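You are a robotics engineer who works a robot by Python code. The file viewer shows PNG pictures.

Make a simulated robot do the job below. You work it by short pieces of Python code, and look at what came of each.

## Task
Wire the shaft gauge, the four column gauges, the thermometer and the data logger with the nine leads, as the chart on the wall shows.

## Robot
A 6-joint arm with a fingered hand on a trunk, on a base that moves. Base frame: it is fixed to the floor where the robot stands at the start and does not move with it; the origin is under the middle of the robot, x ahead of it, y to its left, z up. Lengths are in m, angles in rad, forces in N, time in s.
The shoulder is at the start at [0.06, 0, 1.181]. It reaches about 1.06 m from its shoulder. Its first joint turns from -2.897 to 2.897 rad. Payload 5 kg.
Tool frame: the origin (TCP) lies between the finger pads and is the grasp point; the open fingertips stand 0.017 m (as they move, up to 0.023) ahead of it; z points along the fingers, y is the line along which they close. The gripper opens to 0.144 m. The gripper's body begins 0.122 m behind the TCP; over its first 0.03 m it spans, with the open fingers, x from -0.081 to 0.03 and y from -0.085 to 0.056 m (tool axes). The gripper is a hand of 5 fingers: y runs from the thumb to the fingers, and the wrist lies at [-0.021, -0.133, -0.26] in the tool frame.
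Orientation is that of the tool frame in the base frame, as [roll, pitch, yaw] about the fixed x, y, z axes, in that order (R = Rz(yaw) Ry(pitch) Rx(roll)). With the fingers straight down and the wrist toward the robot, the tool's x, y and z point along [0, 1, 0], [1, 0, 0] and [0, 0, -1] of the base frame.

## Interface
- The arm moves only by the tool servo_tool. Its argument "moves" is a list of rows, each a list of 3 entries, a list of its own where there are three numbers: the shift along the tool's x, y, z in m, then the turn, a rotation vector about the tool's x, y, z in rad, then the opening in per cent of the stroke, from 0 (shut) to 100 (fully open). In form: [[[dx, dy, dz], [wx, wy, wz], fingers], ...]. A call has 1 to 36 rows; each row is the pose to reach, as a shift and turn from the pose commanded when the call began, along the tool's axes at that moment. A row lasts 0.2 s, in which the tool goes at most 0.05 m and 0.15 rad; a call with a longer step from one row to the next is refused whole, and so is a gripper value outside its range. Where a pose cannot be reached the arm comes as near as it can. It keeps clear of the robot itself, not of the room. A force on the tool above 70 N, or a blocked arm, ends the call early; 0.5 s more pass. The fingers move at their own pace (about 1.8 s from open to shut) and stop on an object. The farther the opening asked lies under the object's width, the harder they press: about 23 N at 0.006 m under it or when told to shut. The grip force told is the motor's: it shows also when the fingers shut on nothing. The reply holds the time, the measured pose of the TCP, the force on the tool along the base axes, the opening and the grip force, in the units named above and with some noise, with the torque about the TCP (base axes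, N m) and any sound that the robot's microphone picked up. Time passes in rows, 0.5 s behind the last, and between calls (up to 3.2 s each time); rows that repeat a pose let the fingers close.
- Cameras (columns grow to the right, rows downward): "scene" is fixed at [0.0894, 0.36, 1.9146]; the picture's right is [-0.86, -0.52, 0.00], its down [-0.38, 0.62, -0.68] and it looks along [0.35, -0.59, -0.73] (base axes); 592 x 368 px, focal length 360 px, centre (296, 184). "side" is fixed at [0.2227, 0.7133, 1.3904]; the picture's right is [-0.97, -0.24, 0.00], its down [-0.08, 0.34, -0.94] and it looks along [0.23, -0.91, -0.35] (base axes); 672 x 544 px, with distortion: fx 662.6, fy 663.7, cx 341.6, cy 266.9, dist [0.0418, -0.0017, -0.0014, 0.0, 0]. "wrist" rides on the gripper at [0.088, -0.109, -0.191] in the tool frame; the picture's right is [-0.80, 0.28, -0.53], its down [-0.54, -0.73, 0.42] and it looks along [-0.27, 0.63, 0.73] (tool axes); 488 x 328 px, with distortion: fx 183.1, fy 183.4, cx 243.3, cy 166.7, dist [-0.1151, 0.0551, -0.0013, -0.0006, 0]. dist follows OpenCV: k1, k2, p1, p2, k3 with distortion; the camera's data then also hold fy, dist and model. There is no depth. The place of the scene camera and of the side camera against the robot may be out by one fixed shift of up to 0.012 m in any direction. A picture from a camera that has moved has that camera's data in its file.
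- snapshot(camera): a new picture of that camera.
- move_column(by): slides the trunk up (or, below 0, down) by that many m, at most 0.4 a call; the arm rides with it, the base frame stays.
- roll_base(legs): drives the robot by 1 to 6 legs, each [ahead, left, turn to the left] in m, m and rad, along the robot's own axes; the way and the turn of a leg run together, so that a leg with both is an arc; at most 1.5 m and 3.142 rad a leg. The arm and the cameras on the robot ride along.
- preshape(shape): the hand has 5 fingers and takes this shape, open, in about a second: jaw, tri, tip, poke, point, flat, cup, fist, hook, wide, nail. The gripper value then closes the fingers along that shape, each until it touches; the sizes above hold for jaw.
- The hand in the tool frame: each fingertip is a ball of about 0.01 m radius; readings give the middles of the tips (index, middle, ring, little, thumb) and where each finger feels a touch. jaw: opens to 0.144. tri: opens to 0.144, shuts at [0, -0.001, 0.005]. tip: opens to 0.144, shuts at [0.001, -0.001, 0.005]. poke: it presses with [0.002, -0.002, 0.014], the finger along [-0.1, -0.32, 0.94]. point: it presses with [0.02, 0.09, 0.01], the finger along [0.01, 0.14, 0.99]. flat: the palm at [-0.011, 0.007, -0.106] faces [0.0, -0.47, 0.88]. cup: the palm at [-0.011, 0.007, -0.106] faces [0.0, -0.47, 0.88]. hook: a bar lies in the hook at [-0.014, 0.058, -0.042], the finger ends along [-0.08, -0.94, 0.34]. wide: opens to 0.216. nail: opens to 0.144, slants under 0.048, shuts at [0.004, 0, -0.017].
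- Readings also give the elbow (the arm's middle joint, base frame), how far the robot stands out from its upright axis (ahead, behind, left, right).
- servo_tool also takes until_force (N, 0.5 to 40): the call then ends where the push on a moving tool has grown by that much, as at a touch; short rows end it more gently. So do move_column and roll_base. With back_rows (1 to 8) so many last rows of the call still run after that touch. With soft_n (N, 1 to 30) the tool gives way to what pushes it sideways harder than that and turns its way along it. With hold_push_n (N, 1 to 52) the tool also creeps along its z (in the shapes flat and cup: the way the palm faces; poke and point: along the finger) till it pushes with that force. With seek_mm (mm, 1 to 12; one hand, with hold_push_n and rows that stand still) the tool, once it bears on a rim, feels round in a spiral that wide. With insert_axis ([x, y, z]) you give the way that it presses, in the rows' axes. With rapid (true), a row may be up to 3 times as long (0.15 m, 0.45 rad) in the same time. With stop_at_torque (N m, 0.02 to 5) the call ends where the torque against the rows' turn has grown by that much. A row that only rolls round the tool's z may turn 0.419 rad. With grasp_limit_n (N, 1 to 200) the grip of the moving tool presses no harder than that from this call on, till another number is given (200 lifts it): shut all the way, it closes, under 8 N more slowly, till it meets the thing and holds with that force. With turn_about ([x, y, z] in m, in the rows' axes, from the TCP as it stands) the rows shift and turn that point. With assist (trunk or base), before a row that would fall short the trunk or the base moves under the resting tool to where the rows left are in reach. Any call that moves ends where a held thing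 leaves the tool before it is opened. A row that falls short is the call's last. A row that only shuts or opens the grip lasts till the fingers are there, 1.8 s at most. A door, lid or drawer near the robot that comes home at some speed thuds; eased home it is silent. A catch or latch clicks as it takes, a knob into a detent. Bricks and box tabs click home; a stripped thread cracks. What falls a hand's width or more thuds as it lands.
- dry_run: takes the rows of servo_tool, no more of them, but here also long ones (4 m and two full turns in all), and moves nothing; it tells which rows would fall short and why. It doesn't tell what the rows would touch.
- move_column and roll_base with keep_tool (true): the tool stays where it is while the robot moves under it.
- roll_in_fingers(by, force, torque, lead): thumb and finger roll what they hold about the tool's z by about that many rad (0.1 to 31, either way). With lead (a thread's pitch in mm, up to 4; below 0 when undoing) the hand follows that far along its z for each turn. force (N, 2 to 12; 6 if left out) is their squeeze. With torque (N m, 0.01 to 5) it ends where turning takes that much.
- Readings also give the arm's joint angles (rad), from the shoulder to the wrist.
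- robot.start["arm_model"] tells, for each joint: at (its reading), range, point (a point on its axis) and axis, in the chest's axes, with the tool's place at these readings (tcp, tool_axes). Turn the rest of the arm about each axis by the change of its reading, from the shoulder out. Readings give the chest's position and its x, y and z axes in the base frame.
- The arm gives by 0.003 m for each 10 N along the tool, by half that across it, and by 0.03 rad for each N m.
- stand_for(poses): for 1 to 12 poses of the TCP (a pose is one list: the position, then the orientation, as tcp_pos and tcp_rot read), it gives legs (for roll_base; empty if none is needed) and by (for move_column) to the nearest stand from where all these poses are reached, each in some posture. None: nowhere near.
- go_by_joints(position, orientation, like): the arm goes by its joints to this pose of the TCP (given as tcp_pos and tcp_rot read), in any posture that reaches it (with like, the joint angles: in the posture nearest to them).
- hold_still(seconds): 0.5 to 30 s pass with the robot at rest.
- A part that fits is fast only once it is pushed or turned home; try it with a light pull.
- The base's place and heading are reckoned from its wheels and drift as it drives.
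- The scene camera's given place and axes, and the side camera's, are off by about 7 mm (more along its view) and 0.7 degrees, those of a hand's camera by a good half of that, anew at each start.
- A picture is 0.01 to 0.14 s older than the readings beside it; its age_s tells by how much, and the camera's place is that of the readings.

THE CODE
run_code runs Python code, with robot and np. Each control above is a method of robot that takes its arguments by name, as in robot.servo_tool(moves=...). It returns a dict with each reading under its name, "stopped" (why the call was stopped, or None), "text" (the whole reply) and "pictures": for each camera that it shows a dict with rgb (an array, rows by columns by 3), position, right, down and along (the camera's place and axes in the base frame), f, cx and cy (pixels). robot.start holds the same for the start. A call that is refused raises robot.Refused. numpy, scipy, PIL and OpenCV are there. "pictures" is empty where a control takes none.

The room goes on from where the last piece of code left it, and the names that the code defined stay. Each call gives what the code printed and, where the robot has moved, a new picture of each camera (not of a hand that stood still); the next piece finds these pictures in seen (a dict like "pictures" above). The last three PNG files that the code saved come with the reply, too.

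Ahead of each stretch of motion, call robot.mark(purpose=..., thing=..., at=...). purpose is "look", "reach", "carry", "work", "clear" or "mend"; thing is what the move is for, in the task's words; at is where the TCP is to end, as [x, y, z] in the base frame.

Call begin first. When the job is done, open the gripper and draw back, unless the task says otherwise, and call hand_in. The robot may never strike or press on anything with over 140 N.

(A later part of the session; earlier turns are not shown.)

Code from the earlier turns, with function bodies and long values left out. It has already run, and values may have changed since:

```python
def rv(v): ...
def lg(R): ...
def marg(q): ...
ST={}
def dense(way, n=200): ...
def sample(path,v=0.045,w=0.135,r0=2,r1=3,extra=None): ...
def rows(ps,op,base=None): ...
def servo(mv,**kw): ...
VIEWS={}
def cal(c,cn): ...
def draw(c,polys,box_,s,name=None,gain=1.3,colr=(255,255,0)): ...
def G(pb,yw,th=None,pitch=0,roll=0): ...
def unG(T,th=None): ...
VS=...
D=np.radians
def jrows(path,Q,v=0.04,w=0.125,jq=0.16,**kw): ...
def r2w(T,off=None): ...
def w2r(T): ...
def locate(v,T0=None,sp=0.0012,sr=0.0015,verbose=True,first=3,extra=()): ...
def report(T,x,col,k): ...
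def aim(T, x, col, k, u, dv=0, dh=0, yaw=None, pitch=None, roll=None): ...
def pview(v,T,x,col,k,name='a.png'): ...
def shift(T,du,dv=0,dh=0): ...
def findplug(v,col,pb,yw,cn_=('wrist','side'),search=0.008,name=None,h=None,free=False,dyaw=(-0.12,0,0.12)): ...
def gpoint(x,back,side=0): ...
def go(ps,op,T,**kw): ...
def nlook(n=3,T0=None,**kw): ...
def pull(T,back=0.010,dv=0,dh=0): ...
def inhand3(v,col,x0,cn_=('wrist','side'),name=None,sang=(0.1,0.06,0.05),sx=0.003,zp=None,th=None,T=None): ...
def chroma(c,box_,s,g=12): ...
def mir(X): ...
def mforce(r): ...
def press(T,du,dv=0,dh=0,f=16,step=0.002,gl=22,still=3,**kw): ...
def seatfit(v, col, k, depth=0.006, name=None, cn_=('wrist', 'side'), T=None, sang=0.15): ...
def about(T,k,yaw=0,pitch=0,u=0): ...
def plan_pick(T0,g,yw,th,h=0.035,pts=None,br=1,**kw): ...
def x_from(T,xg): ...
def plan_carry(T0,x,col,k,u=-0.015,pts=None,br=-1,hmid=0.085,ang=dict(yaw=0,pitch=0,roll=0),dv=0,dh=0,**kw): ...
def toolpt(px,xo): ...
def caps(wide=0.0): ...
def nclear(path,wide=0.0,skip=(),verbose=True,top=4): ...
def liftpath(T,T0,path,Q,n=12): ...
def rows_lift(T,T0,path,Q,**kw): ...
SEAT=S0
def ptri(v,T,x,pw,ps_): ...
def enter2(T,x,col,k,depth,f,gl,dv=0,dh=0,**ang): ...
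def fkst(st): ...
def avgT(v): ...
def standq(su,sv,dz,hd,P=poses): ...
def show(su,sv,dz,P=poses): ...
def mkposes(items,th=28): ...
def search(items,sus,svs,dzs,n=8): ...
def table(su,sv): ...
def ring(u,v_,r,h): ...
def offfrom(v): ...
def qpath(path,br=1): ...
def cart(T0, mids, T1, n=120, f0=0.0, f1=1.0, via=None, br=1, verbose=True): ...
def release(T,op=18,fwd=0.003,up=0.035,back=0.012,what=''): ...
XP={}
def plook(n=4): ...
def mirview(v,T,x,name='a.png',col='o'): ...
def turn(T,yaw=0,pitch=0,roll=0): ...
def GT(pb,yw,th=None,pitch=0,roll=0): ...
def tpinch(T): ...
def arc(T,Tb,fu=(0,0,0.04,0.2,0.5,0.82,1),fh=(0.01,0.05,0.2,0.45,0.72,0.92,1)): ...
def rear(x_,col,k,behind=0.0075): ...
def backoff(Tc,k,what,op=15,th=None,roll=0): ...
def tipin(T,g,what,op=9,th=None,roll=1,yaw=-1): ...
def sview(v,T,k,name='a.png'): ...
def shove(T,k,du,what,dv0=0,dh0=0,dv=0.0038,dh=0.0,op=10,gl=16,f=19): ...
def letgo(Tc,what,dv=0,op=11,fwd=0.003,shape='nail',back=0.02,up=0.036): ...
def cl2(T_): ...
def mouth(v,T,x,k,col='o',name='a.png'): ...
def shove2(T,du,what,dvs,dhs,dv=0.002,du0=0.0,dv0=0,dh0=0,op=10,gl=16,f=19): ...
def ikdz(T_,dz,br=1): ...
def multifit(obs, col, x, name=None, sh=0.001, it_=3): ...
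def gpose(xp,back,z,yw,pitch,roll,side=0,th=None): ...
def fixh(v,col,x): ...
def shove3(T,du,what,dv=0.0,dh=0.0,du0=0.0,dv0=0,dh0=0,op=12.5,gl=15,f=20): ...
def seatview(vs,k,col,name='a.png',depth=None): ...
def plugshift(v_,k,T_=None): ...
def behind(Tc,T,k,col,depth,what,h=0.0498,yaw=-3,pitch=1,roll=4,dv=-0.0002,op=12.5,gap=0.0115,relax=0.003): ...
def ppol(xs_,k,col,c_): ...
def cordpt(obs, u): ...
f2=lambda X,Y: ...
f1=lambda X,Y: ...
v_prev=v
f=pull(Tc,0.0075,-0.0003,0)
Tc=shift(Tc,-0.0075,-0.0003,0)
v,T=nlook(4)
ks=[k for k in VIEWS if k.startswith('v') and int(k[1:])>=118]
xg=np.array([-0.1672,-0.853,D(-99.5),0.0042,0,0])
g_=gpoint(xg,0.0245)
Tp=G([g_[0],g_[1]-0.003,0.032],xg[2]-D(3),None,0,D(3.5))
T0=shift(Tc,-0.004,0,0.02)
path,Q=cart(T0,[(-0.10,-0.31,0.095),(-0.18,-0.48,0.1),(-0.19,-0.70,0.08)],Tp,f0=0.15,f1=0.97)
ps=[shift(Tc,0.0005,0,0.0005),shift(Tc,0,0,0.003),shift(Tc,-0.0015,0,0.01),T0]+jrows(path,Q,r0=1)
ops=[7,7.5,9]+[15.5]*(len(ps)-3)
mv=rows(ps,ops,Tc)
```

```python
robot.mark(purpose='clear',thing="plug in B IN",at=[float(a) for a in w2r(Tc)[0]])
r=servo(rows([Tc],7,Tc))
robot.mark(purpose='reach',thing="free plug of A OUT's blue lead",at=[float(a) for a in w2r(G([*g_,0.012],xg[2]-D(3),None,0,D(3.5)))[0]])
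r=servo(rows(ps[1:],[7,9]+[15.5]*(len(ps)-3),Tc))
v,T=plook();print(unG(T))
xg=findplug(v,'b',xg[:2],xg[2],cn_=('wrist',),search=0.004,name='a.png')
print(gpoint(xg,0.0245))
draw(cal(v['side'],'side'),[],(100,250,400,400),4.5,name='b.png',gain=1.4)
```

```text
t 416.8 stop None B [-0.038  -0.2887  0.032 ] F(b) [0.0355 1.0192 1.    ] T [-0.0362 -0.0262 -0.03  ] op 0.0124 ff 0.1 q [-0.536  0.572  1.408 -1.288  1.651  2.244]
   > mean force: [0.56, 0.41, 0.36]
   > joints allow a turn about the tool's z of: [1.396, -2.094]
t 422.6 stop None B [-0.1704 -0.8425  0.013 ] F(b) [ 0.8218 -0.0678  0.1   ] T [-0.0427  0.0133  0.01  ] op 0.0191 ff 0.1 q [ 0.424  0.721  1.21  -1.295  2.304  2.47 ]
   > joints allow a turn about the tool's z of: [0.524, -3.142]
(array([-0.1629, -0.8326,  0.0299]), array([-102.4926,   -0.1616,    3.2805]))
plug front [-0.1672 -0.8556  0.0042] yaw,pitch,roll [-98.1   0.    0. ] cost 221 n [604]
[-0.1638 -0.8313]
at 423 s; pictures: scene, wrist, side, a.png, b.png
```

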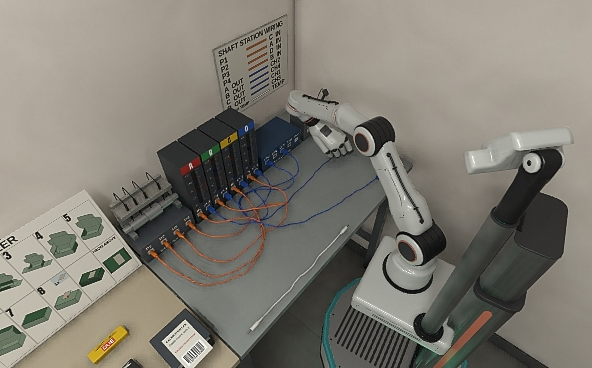

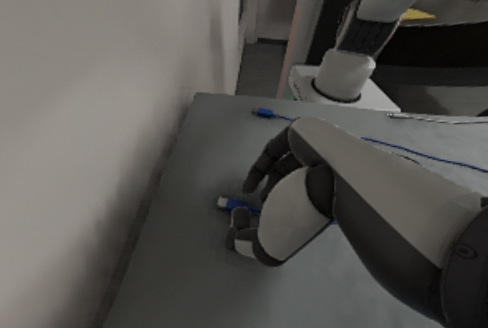

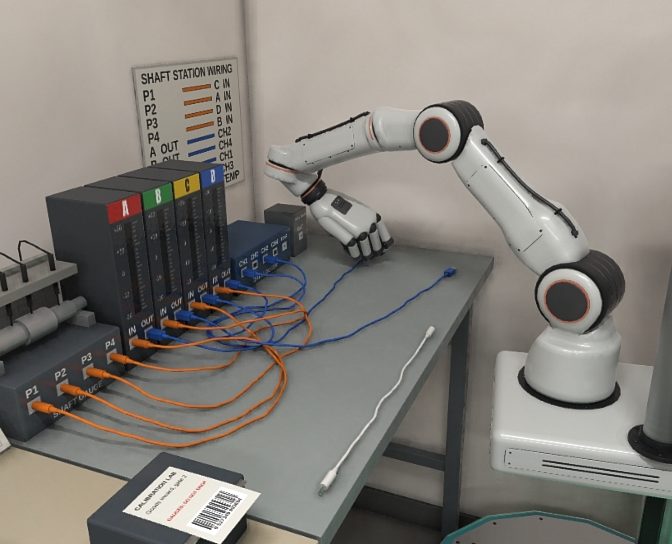

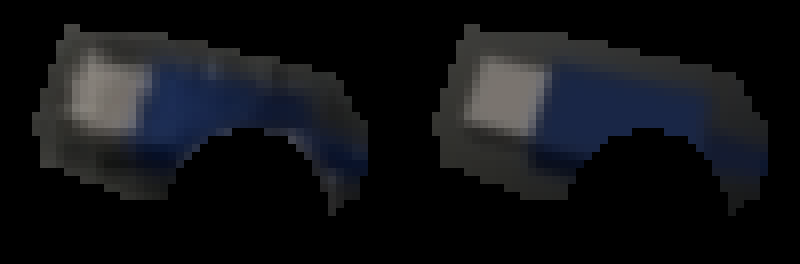

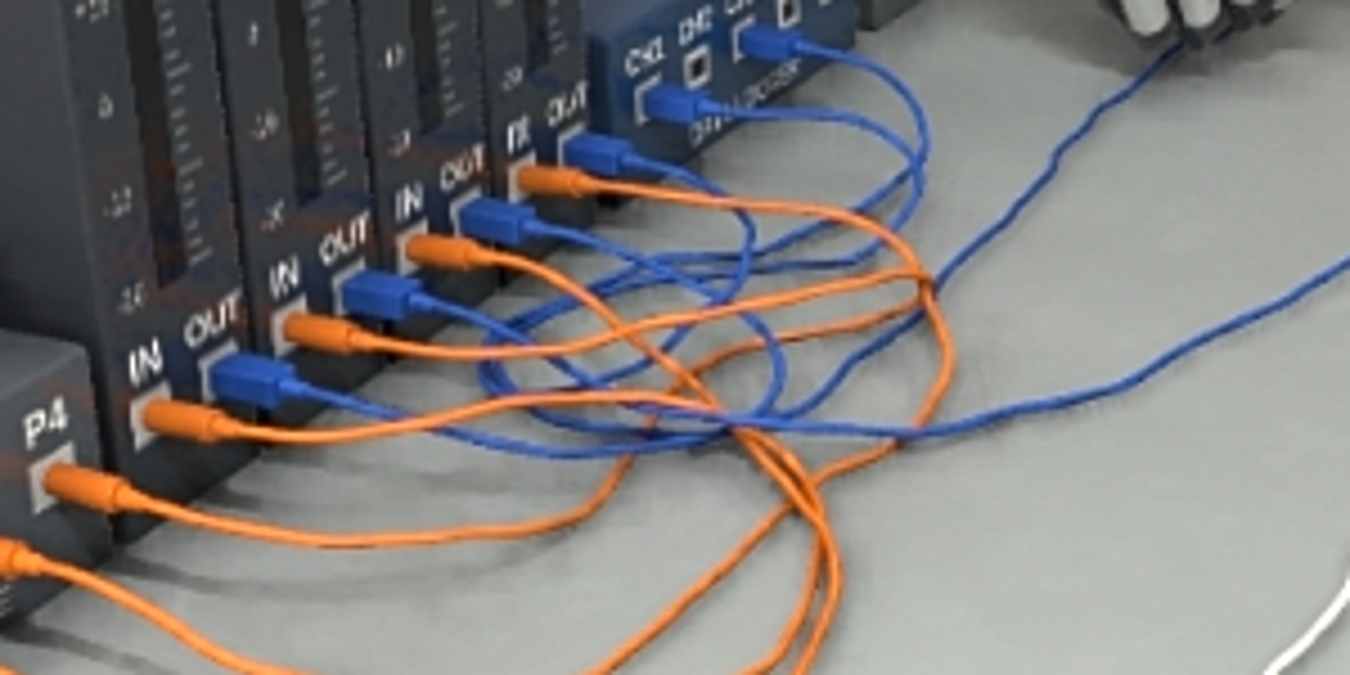

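```python
g_=gpoint(xg,0.0235);yw=xg[2]-D(3)
ps=[G([g_[0],g_[1]+0.0005,h],yw,None,0,D(3.3)) for h in (0.026,0.0215,0.0175,0.0145,0.0125,0.012)]
r=servo(rows(ps,15.5,T),until_force=3);Tc=ps[-1]
v,T=plook();print(unG(T))
xg2=findplug(v,'b',xg[:2],xg[2],cn_=('wrist',),search=0,name='a.png')
print(gpoint(xg2,0.0245),(x_from(T,xg2)[:3]*1000).round(1),np.degrees(x_from(T,xg2)[3:]).round(1))
```

```text
t 424.0 stop None B [-0.17   -0.8422 -0.0049] F(b) [-0.6098 -0.6067  0.5   ] T [ 0.0149  0.0328 -0.03  ] op 0.0192 ff 0.0 q [ 0.419  0.723  1.255 -1.248  2.215  2.536]
   > touch: [[-0.004, 0.026, -0.0079], -, -, -, -]
   > joints allow a turn about the tool's z of: [0.524, -3.142]
(array([-0.1639, -0.8324,  0.0123]), array([-101.1221,    0.1171,    3.4601]))
plug front [-0.1677 -0.8547  0.0042] yaw,pitch,roll [-97.7   0.    0. ] cost 282 n [776]
[-0.1644 -0.8305] [22.6  0.1 -8.1] [ 3.4 -0.3 -3.4]
at 424 s; pictures: scene, wrist, side, a.png
```

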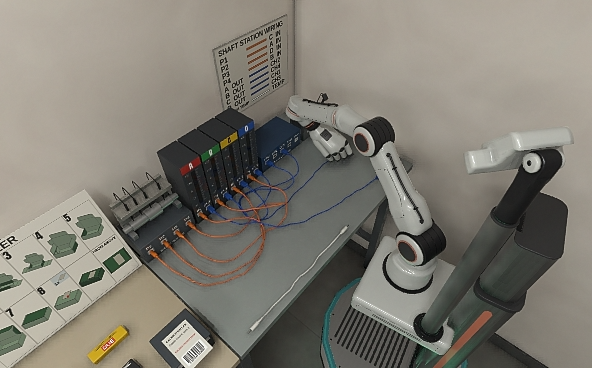

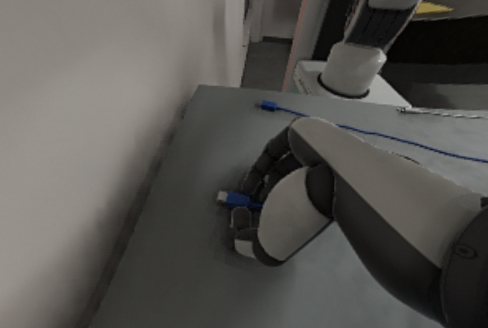

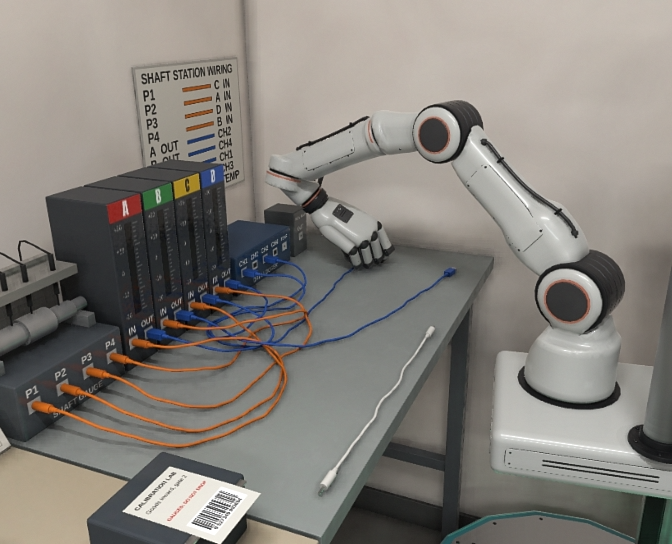

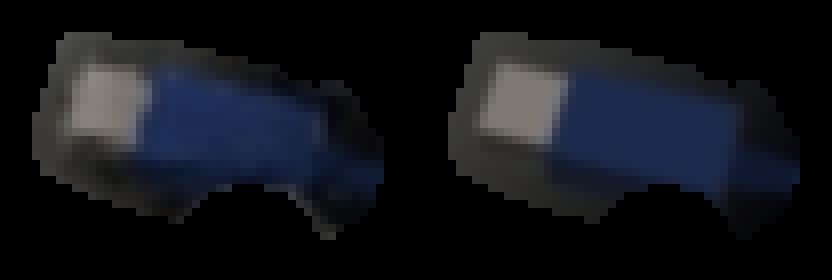

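```python
xg=xg2
g_=gpoint(xg,0.0243)
T1=G([g_[0],g_[1],0.0122],D(-101.1),None,D(0.1),D(3.46))
r=servo(rows([T1]*4,[15.5,0,0,0],T),grasp_limit_n=6);Tc=T1
print(r['fingertips'][0],r['fingertips'][4])
v,T=plook();print(unG(T))
x0=x_from(T,xg);print((x0[:3]*1000).round(1),np.degrees(x0[3:]).round(1))
x=inhand3(v,'b',x0,cn_=('wrist',),name='a.png')
```

```text
t 425.7 stop None B [-0.1706 -0.8409 -0.0046] F(b) [-0.4286 -0.4757  0.2   ] T [0.0181 0.0131 0.01  ] op 0.0122 ff 6.0 q [ 0.417  0.717  1.26  -1.244  2.213  2.539]
   > mean force: [-0.09, 0.15, 0.18]
   > touch: [[0.0036, 0.0078, -0.0144], -, -, -, [0.0031, -0.0077, -0.0156]]
   > joints allow a turn about the tool's z of: [0.524, -3.142]
[0.0041, 0.0152, -0.016] [0.0028, -0.0164, -0.0179]
(array([-0.1641, -0.8313,  0.0121]), array([-101.1088,    0.1743,    3.4872]))
[23.6  0.6 -8.1] [ 3.4 -0.4 -3.5]
in hand mm [24.6  0.7 -7.9] [ 5.1 -0.3 -2.6] at pinch y,z [-1.5 -7.8] prior [-1.2 -7.9] shift [0. 0. 0.] cost 290
at 426 s; pictures: scene, wrist, side, a.png
```

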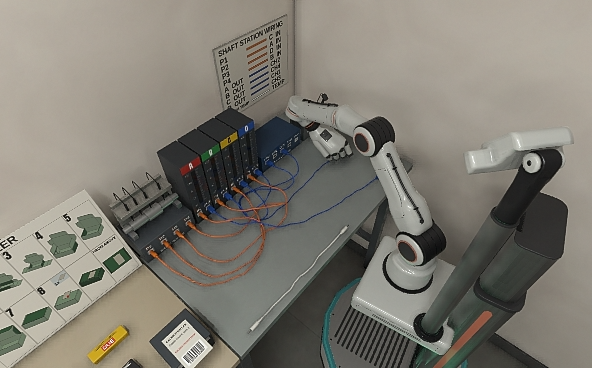

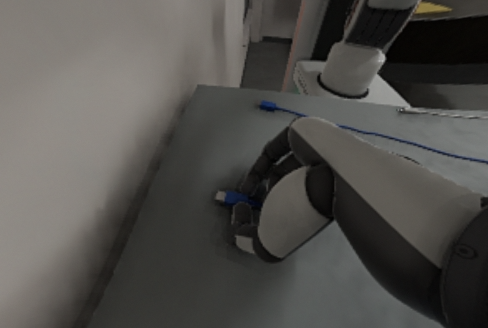

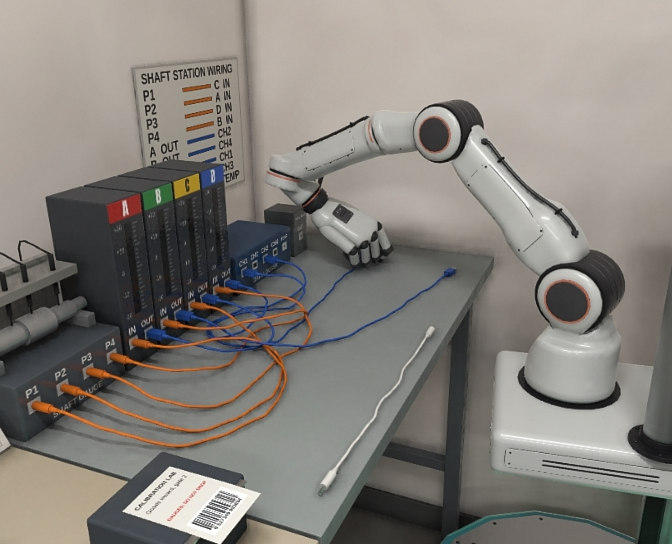

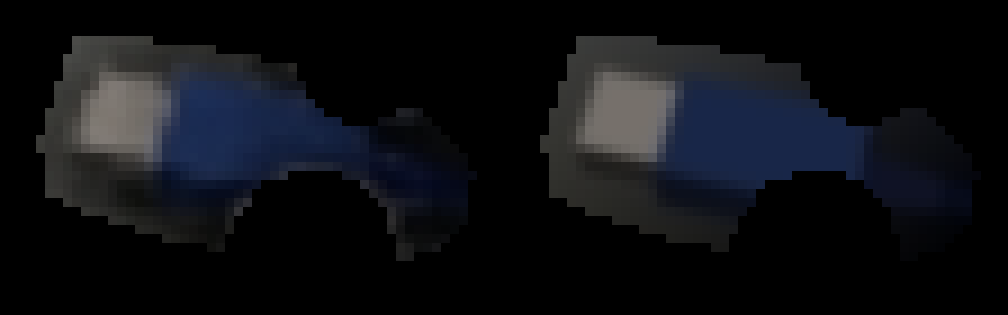

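```python
xn=np.array([0.0245,0.0007,-0.009,D(4.5),D(1),D(-3)])
T0=shift(Tc,-0.001,0.002,0.02)
Te=aim(G([-0.06,VS['CH2'],0.052],D(-3)),xn,'b','CH2',-0.017,0,0.002,yaw=0.5,pitch=-2,roll=0)
print(unG(Te))
mids=[(-0.178,-0.76,0.068),(-0.165,-0.65,0.085),(-0.105,-0.597,0.076)]
path,Q=cart(T0,mids,Te,f0=0,f1=0.85)
ps=rows_lift(Tc,T0,path,Q)
mv=rows(ps,0,Tc);print(len(mv),robot.dry_run(moves=mv)['text'][:40])
what="A OUT's blue lead to CH2"
robot.mark(purpose='carry',thing=what,at=[float(a) for a in w2r(Te)[0]])
r=servo(mv,grasp_limit_n=14);Tc=Te
print(r['fingertips'][0],r['fingertips'][4])
v,T=plook();T=locate(v,sp=0.0008);print(unG(T))
print(plugshift(v,'CH1'),plugshift(v,'CH3'))
x=inhand3(v,'b',xn,name='a.png',zp=(-0.009,0.0015));report(T,x,'b','CH2')
pview(v,T,x,'b','CH2','b.png')
```

```text
(array([-0.0527, -0.5901,  0.0567]), array([-3.9485, -3.2248,  2.7578]))
clear [(('lit', 'table'), 0.024, 0), (('ring', 'table'), 0.03, 0), (('cam', 'cols'), 0.033, 119), (('mid', 'table'), 0.035, 0), (('ring2', 'table'), 0.035, 0)]
plug clear mm [(('thumb', 'CH1'), 9.0, 119), (('idx2', 'CH3'), 10.2, 119), (('idx', 'CH3'), 10.4, 119), (('mid', 'CH3'), 32.5, 119)]
qmin [-0.04  0.02  1.24 -1.28  1.15  2.15] qmax [ 0.42  0.7   2.05 -1.19  2.27  2.49]
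20 every row is in reach
fingertips at the 
t 430.8 stop None B [-0.0544 -0.5957  0.0407] F(b) [-0.3623 -0.2621 -0.2   ] T [0.0018 0.051  0.    ] op 0.0114 ff 13.9 q [-0.021  0.199  1.899 -1.183  1.152  2.161]
   > touch: [[0.0014, 0.009, -0.0143], -, -, -, [0.0031, -0.008, -0.0164]]
   > joints allow a turn about the tool's z of: [2.269, -1.222]
[0.0041, 0.0152, -0.016] [0.0037, -0.0161, -0.0177]
locate n 6 shift(b) mm [-0.3 -0.   0.4] rot mrad [ 0.1 -0.2 -0.6] sg [0.1 0.2 0.5 1.3 1.4 1. ] cost 2.5
(array([-0.055 , -0.5888,  0.0584]), array([-3.9595, -3.2418,  3.0262]))
(array([-0.8,  0.8]), -0.5, array([190., 226.]), 0.45) (array([-1. ,  0.6]), -0.5, array([213., 166.]), 0.23)
in hand mm [24.6  0.9 -7.4] [ 6.5 -1.4 -3.9] at pinch y,z [-1.9 -6.8] prior [-1.4 -9. ] shift [ 0. -0.  0.] cost 526
tip-socket mm [-19.2   1.9   4.8] yaw,pitch,roll [ 2.7 -4.3 -0.5]
at 431 s; pictures: scene, wrist, side, a.png, b.png
```

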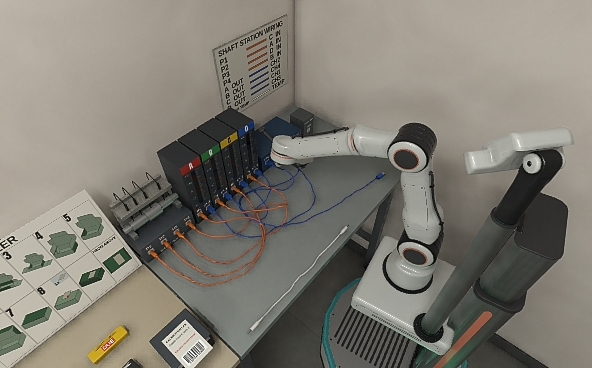

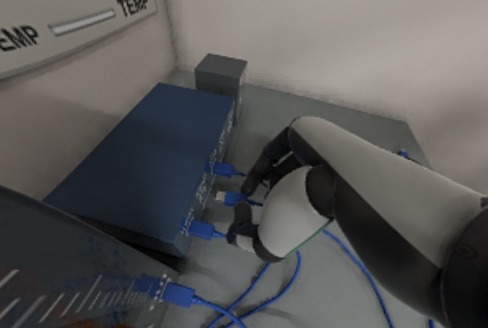

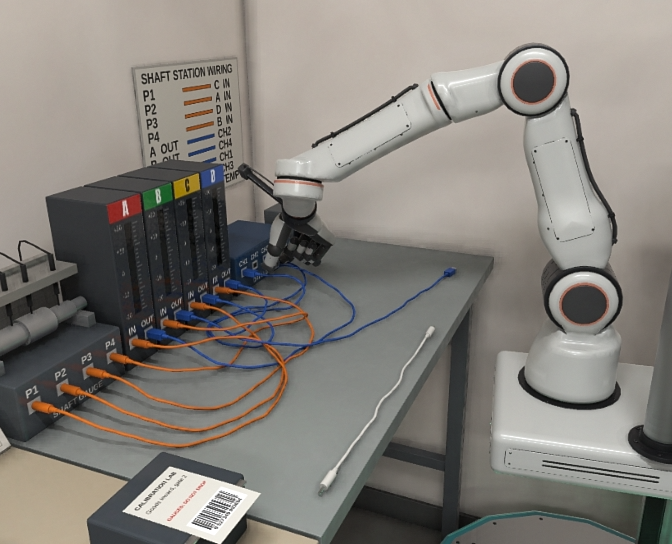

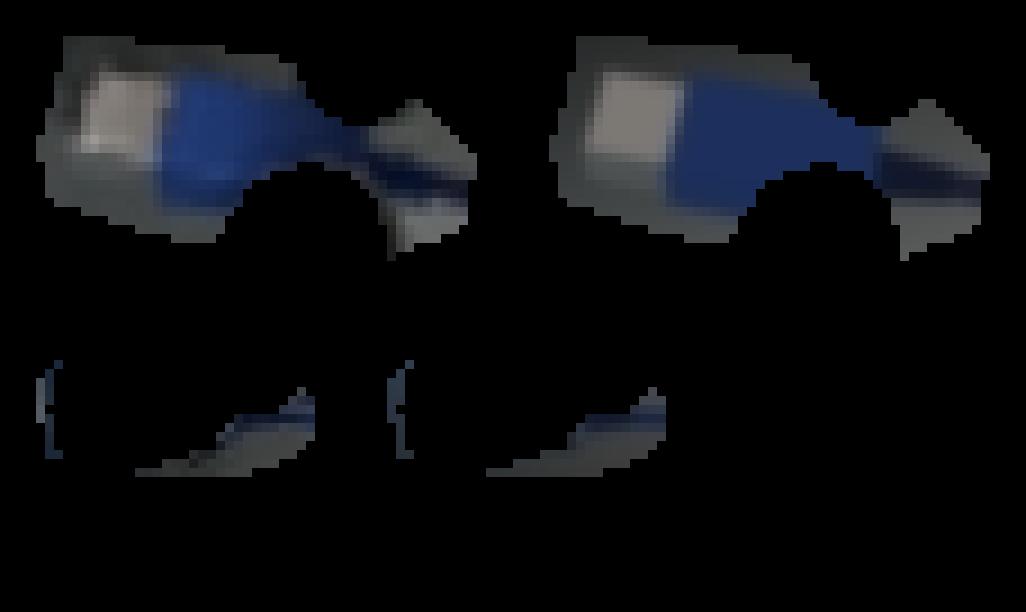

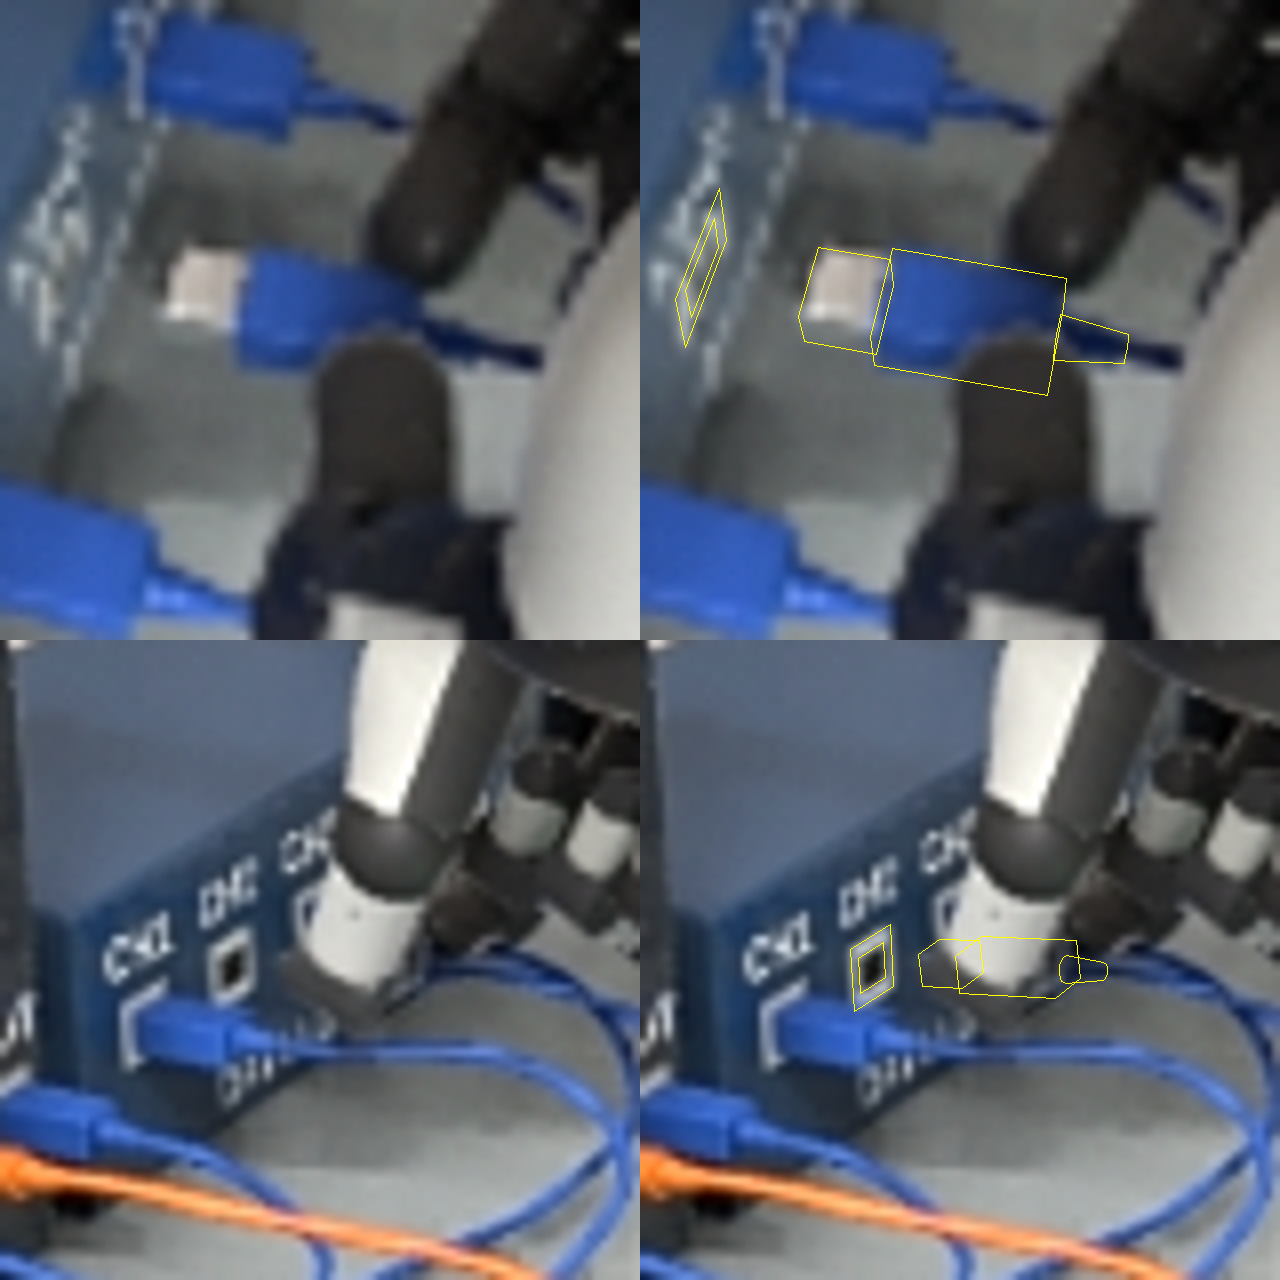

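```python
xc=np.array([0.0246,0.00075,-0.0077,D(6),D(-0.7),D(-3.3)])
def cl3(Ta,wide=0.0032,skip=()):
    o=nclear([Ta],wide=wide,verbose=False,top=30,skip=skip)
    return [round(1000*min([d for (k,s),(d,i) in o if k.startswith(n)]+[1]),1) for n in ('idx','thumb')]+[cl2(Ta)[2]]
for yw,pt,rl in ((0,-3,0),(2,-3,0),(2,-3,-1),(3,-4,-1)):
    out=[]
    for u in (0.0,0.0045,0.007):
        Ta=aim(T,xc,'b','CH2',u,yaw=yw,pitch=pt,roll=rl);out.append(cl3(Ta))
    print(yw,pt,rl,unG(Ta)[0].round(4),unG(Ta)[1].round(1),out)
```

```text
0 -3 0 [-0.029  -0.5891  0.0534] [-6.  -2.6  3. ] [[4.3, 1.7, 14.3], [2.5, -0.1, 9.8], [0.9, -0.3, 7.3]]
2 -3 0 [-0.029  -0.5904  0.0534] [-4.  -2.6  3. ] [[3.6, 2.7, 18.1], [1.3, 0.6, 13.6], [-0.1, 0.1, 11.1]]
2 -3 -1 [-0.029  -0.5902  0.0534] [-4.  -2.5  2. ] [[4.3, 2.2, 18.3], [1.8, -0.0, 13.8], [0.4, -0.5, 11.3]]
3 -4 -1 [-0.0288 -0.5908  0.054 ] [-3.  -3.5  1.9] [[4.6, 3.0, 16.4], [1.7, 0.8, 11.9], [0.5, 0.2, 9.4]]
at 431 s; pictures: none, as the robot has not moved
```

```python
Ta=aim(T,xc,'b','CH2',-0.003,0,0.0002,yaw=2,pitch=-3.3,roll=0)
robot.mark(purpose='carry',thing="A OUT's blue lead into CH2",at=[float(a) for a in w2r(aim(T,xc,'b','CH2',0.006,yaw=2,pitch=-3.3,roll=0))[0]])
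ps=sample(dense([T,Ta]),v=0.005,w=0.03,r0=0,r1=1)
r=servo(rows(ps,0,T),until_force=3,grasp_limit_n=14);Tc=Ta
print(r['fingertips'][0],r['fingertips'][4])
v,T=plook();T=locate(v,sp=0.0008);print(unG(T))
print(plugshift(v,'CH1'),plugshift(v,'CH3'))
x=inhand3(v,'b',xc,name='a.png',zp=(-0.0077,0.0005));report(T,x,'b','CH2');report(T,xc,'b','CH2')
pview(v,T,x,'b','CH2','b.png')
```

```text
t 432.0 stop None B [-0.037  -0.5977  0.0344] F(b) [ 0.5597  0.2945 -0.9   ] T [ 0.0065 -0.0395  0.05  ] op 0.0114 ff 14.1 q [-0.012  0.246  1.859 -1.189  1.136  2.175]
   > touch: [[0.0018, 0.0087, -0.0137], -, -, -, [0.0028, -0.0081, -0.016]]
   > joints allow a turn about the tool's z of: [2.269, -1.222]
[0.0041, 0.0152, -0.016] [0.0037, -0.0161, -0.0177]
locate n 4 shift(b) mm [ 0.1  0.3 -0.7] rot mrad [ 0.4  0.6 -0.2] sg [0.2 0.2 0.7 1.6 1.5 1. ] cost 2.0
(array([-0.0378, -0.5911,  0.0516]), array([-3.9487, -2.7636,  3.0261]))
(array([-1.7,  0.6]), 0.3, array([202., 230.]), 0.24) (array([-0.7,  0.7]), -0.3, array([224., 168.]), 0.19)
in hand mm [24.6  0.6 -8.4] [ 6.7 -2.1 -3.4] at pinch y,z [-2.2 -7.4] prior [-1.4 -7.7] shift [-0. -0.  0.] cost 712
tip-socket mm [-1.9 -0.6 -2.8] yaw,pitch,roll [ 2.8 -4.5 -0.1]
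tip-socket mm [-1.8 -0.7 -1.9] yaw,pitch,roll [ 2.1 -3.1  0. ]
at 432 s; pictures: scene, wrist, side, a.png, b.png
```

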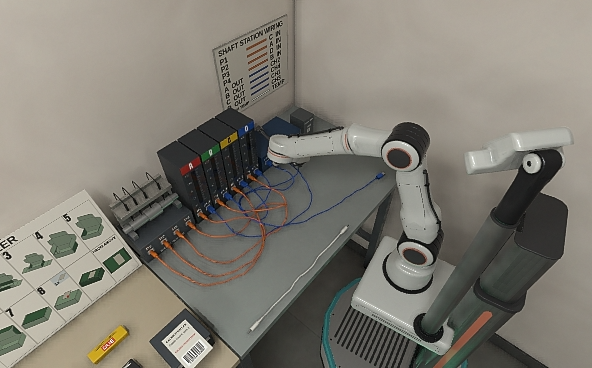

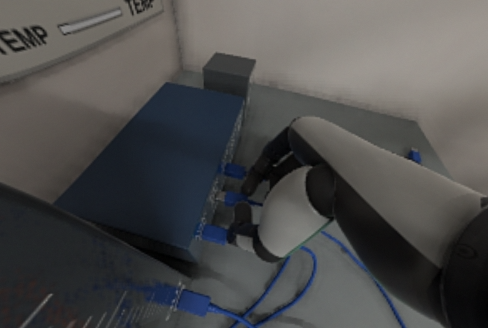

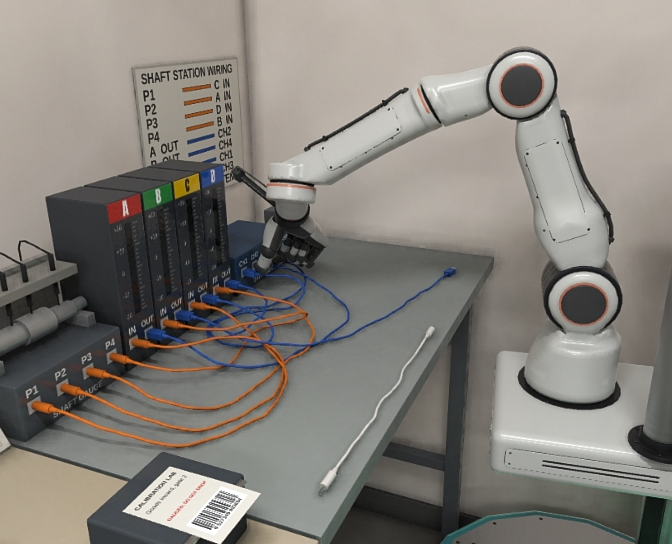

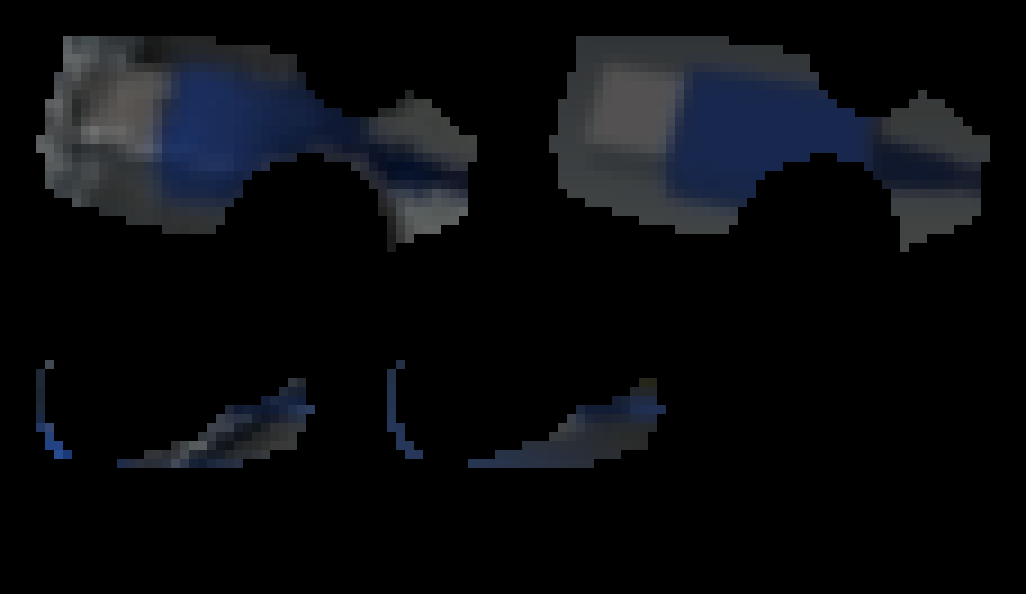

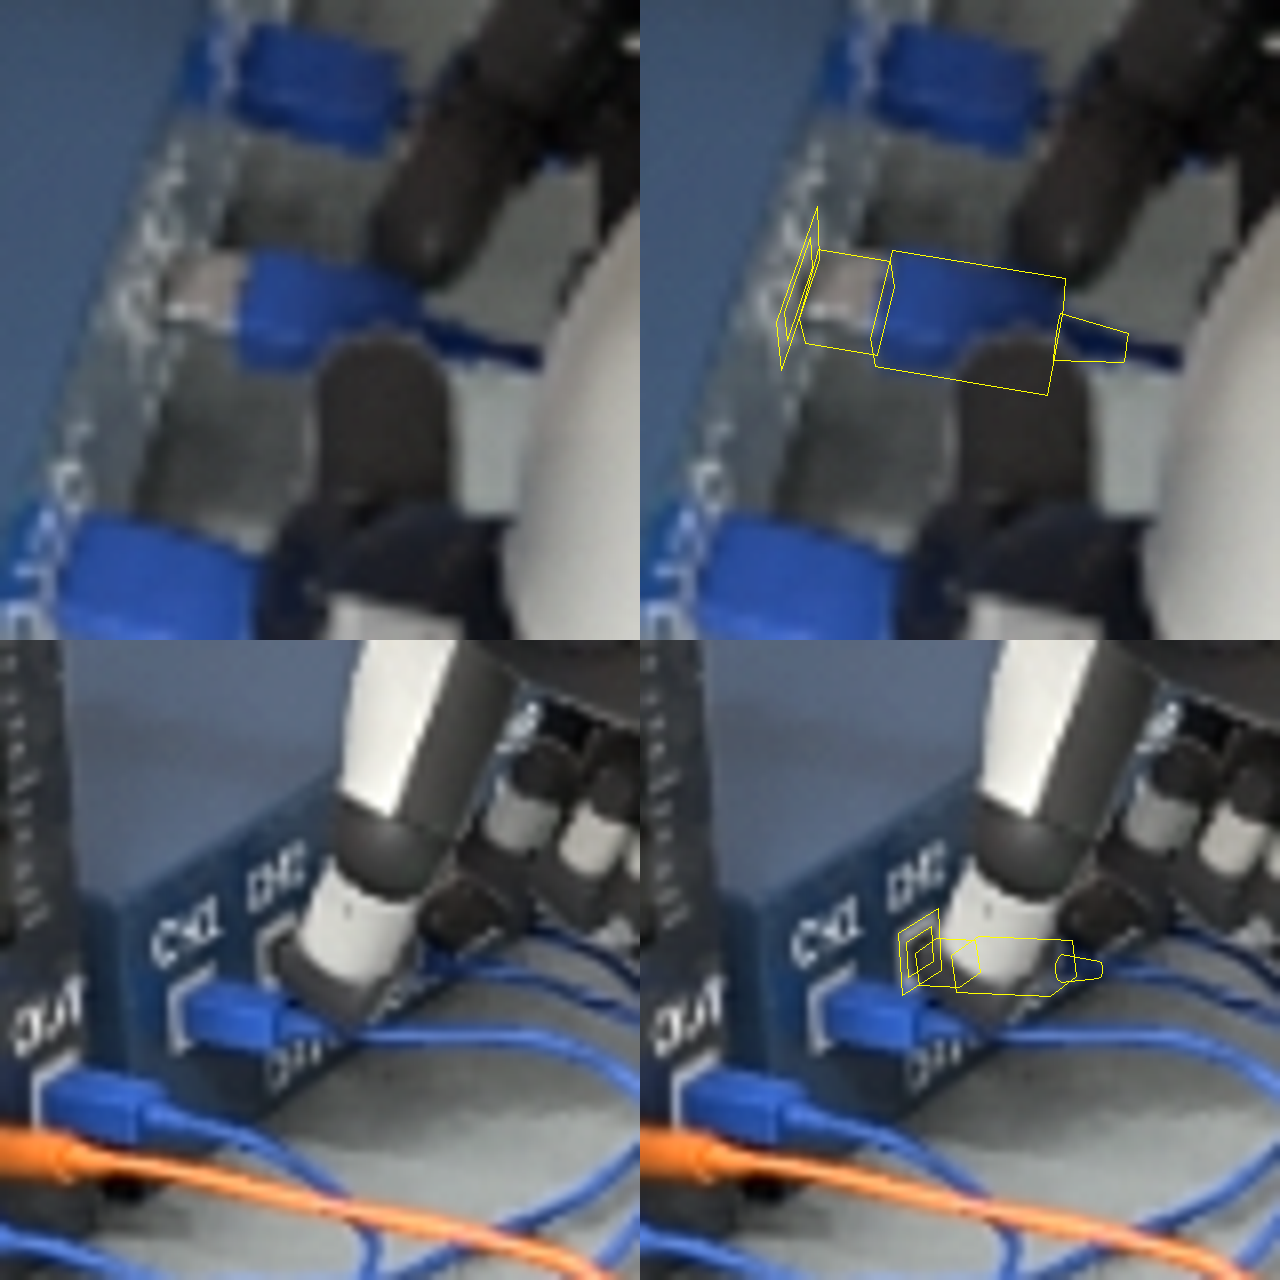

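```python
ps=[shift(T,0.0,0.0004,0.0014),shift(T,0.0007,0.0005,0.0019)]+[shift(T,du,0.0005+0.03*du,0.0019-0.03*du) for du in (0.0025,0.0045,0.0065,0.0085)]
ps+=[ps[-1]]*2
r=servo(rows(ps,0,T),until_force=6.5,grasp_limit_n=14);Tc=ps[-1]
print(r['fingertips'][0],r['fingertips'][4],mforce(r))
v,T=plook();T=locate(v,sp=0.0008);print(unG(T),unG(Tc))
x=inhand3(v,'b',x,name='a.png',zp=(-0.0077,0.0007));report(T,x,'b','CH2')
pview(v,T,x,'b','CH2','b.png')
```

```text
t 433.8 stop stopped in row 7: the force on the tool changed by as much as was asked; the commanded pose now lies on the row's line, as far along as the tool got B [-0.0327 -0.5977  0.0357] F(b) [-0.5258  0.1164 -0.1   ] T [-0.0395 -0.0065  0.    ] op 0.0111 ff 14.5 q [-0.01   0.255  1.84  -1.189  1.141  2.166]
   > touch: [[0.0009, 0.0075, -0.0134], -, -, -, [0.0027, -0.0077, -0.0163]]
   > joints allow a turn about the tool's z of: [2.269, -1.222]
   > stopped in row 7: the force on the tool changed by as much as was asked; the commanded pose now lies on the row's line, as far along as the tool got
[0.0041, 0.0152, -0.016] [0.0025, -0.0164, -0.0184] [-0.5258  0.1164 -0.1   ]
locate n 2 shift(b) mm [-0.2  1.8 -0.1] rot mrad [-0.2  0.  -0.5] sg [0.3 0.9 0.8 1.5 1.5 1.6] cost 4.0
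(array([-0.033 , -0.5887,  0.0537]), array([-3.9145, -2.5786,  2.9785])) (array([-0.0293, -0.5904,  0.0532]), array([-3.9487, -2.7636,  3.0261]))
in hand mm [24.3  1.1 -8.1] [ 6.7 -2.3 -2.8] at pinch y,z [-1.8 -7.1] prior [-1.2 -7.7] shift [ 0.  -0.   0.1] cost 776
tip-socket mm [ 2.7  2.2 -0.3] yaw,pitch,roll [ 2.9 -4.5  0.4]
at 434 s; pictures: scene, wrist, side, a.png, b.png
```

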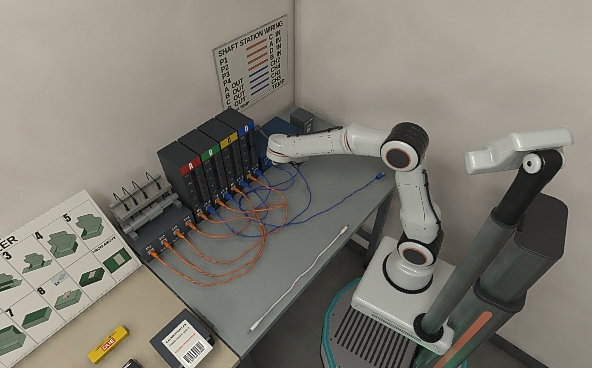

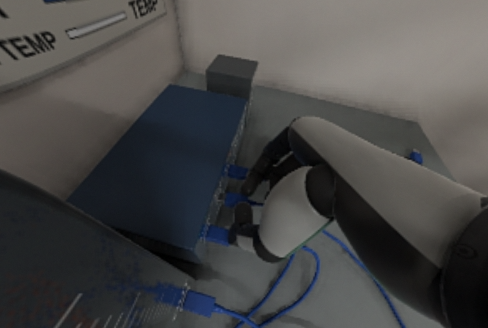

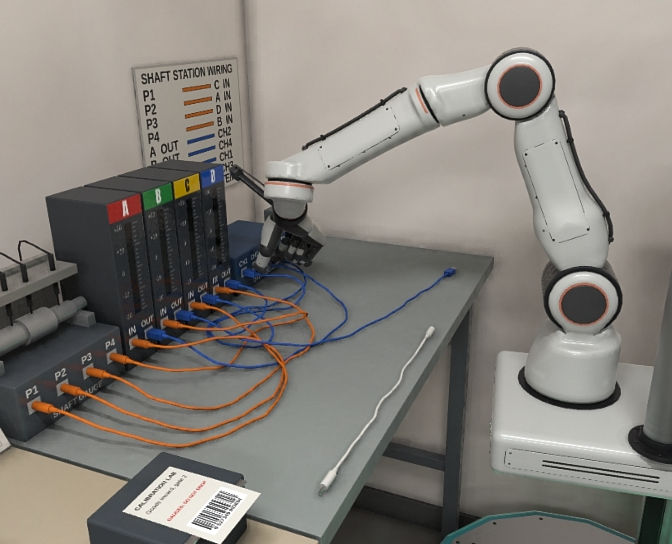

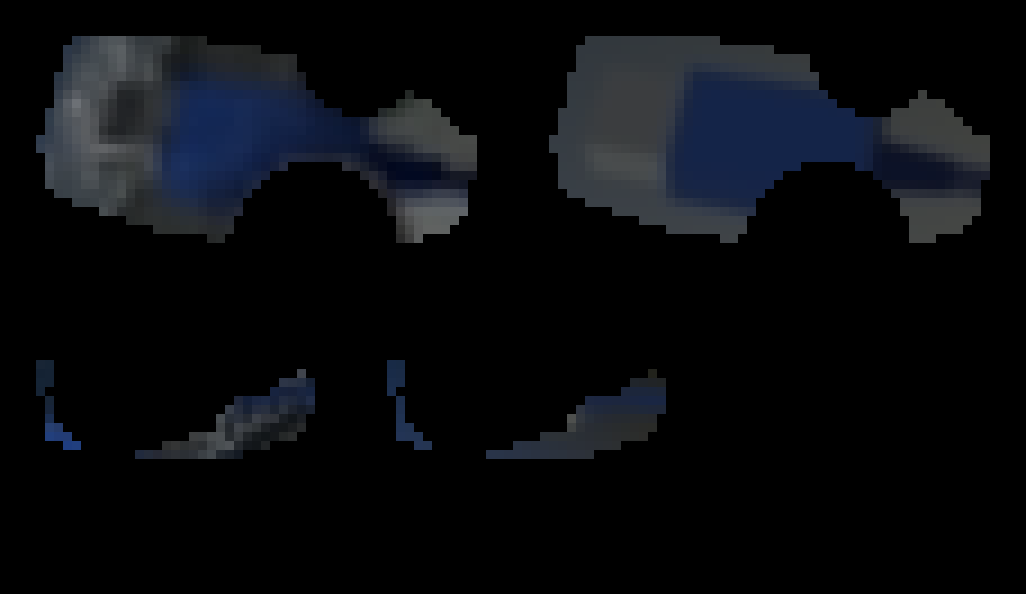

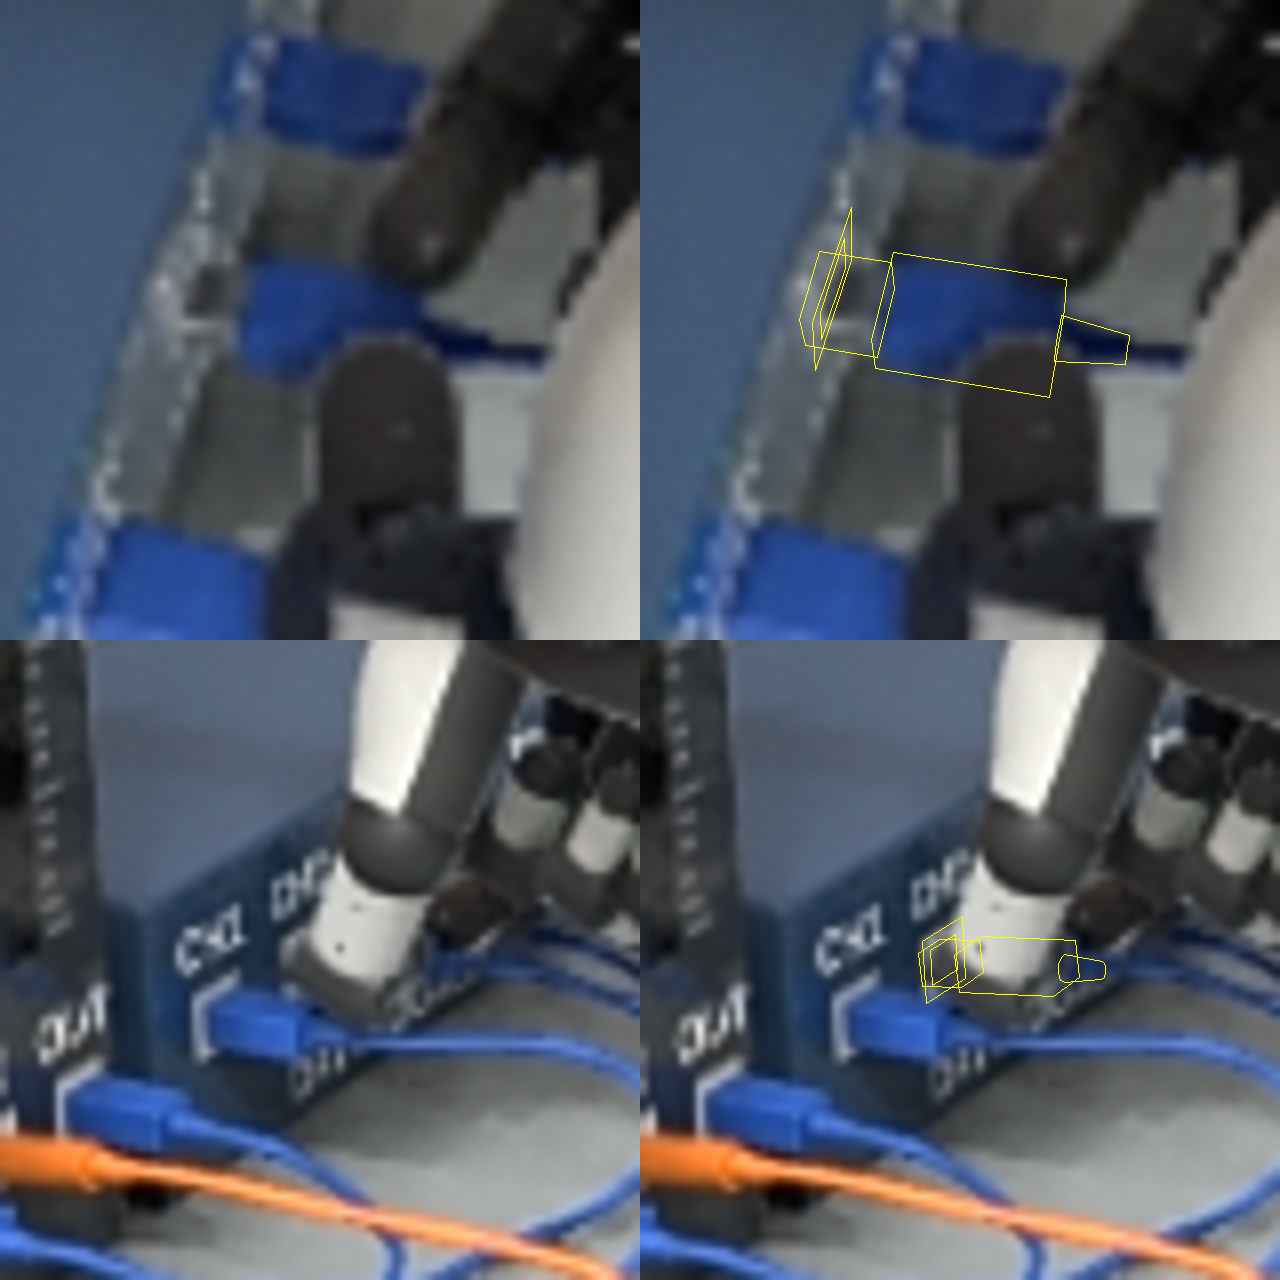

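```python
T=r2w(avgT(v));print(unG(T))
T1=turn(shift(T,0.0085,0.0005,0.0002),pitch=0.8)
print(cl3(shift(T,0.005)),unG(T1))
ps=[(T[0]+(T1[0]-T[0])*a,rv(a*lg(T1[1]@T[1].T))@T[1]) for a in (0.15,0.35,0.57,0.8,1,1,1)]
r=servo(rows(ps,0,T),until_force=13,grasp_limit_n=18);Tc=ps[-1]
print(r['fingertips'][0],r['fingertips'][4],mforce(r))
v,T=plook();print(unG(T),unG(Tc))
print(plugshift(v,'CH1'),plugshift(v,'CH3'))
x=inhand3(v,'b',x,name='a.png',zp=(-0.008,0.001));report(T,x,'b','CH2')
pview(v,T,x,'b','CH2','b.png')
```

```text
(array([-0.0328, -0.5905,  0.0538]), array([-3.8855, -2.5791,  2.9903]))
[-0.3, 0.5, 10.3] (array([-0.0243, -0.59  ,  0.054 ]), array([-3.8835, -1.781 ,  3.0446]))
t 435.4 stop None B [-0.0255 -0.5979  0.0374] F(b) [-12.5633  -1.2506  -0.3   ] T [-0.0331 -0.1068 -0.01  ] op 0.0103 ff 17.8 q [-0.012  0.265  1.827 -1.197  1.141  2.182]
   > mean force: [-11.38, 1.61, 0.95]
   > touch: [[0.0005, 0.0094, -0.0118], -, -, -, [0.0017, -0.0069, -0.0156]]
   > joints allow a turn about the tool's z of: [2.269, -1.222]
[0.0045, 0.0158, -0.0156] [0.0007, -0.0155, -0.0177] [-11.4905  -0.2537   0.95  ]
(array([-0.0277, -0.5909,  0.0556]), array([-4.3857, -1.8455,  2.9487])) (array([-0.0243, -0.59  ,  0.054 ]), array([-3.8835, -1.781 ,  3.0446]))
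(array([-2.6,  0.6]), 0.1, array([212., 233.]), 0.24) (array([-0.5,  1. ]), -0.2, array([231., 171.]), 0.2)
in hand mm [22.4  1.6 -8.7] [ 9.7 -3.6 -2.3] at pinch y,z [-2.1 -7.3] prior [-2. -8.] shift [ 0.  -0.   0.1] cost 798
tip-socket mm [6.2 1.1 1.2] yaw,pitch,roll [ 5.5 -5.   1. ]
at 435 s; pictures: scene, wrist, side, a.png, b.png
```

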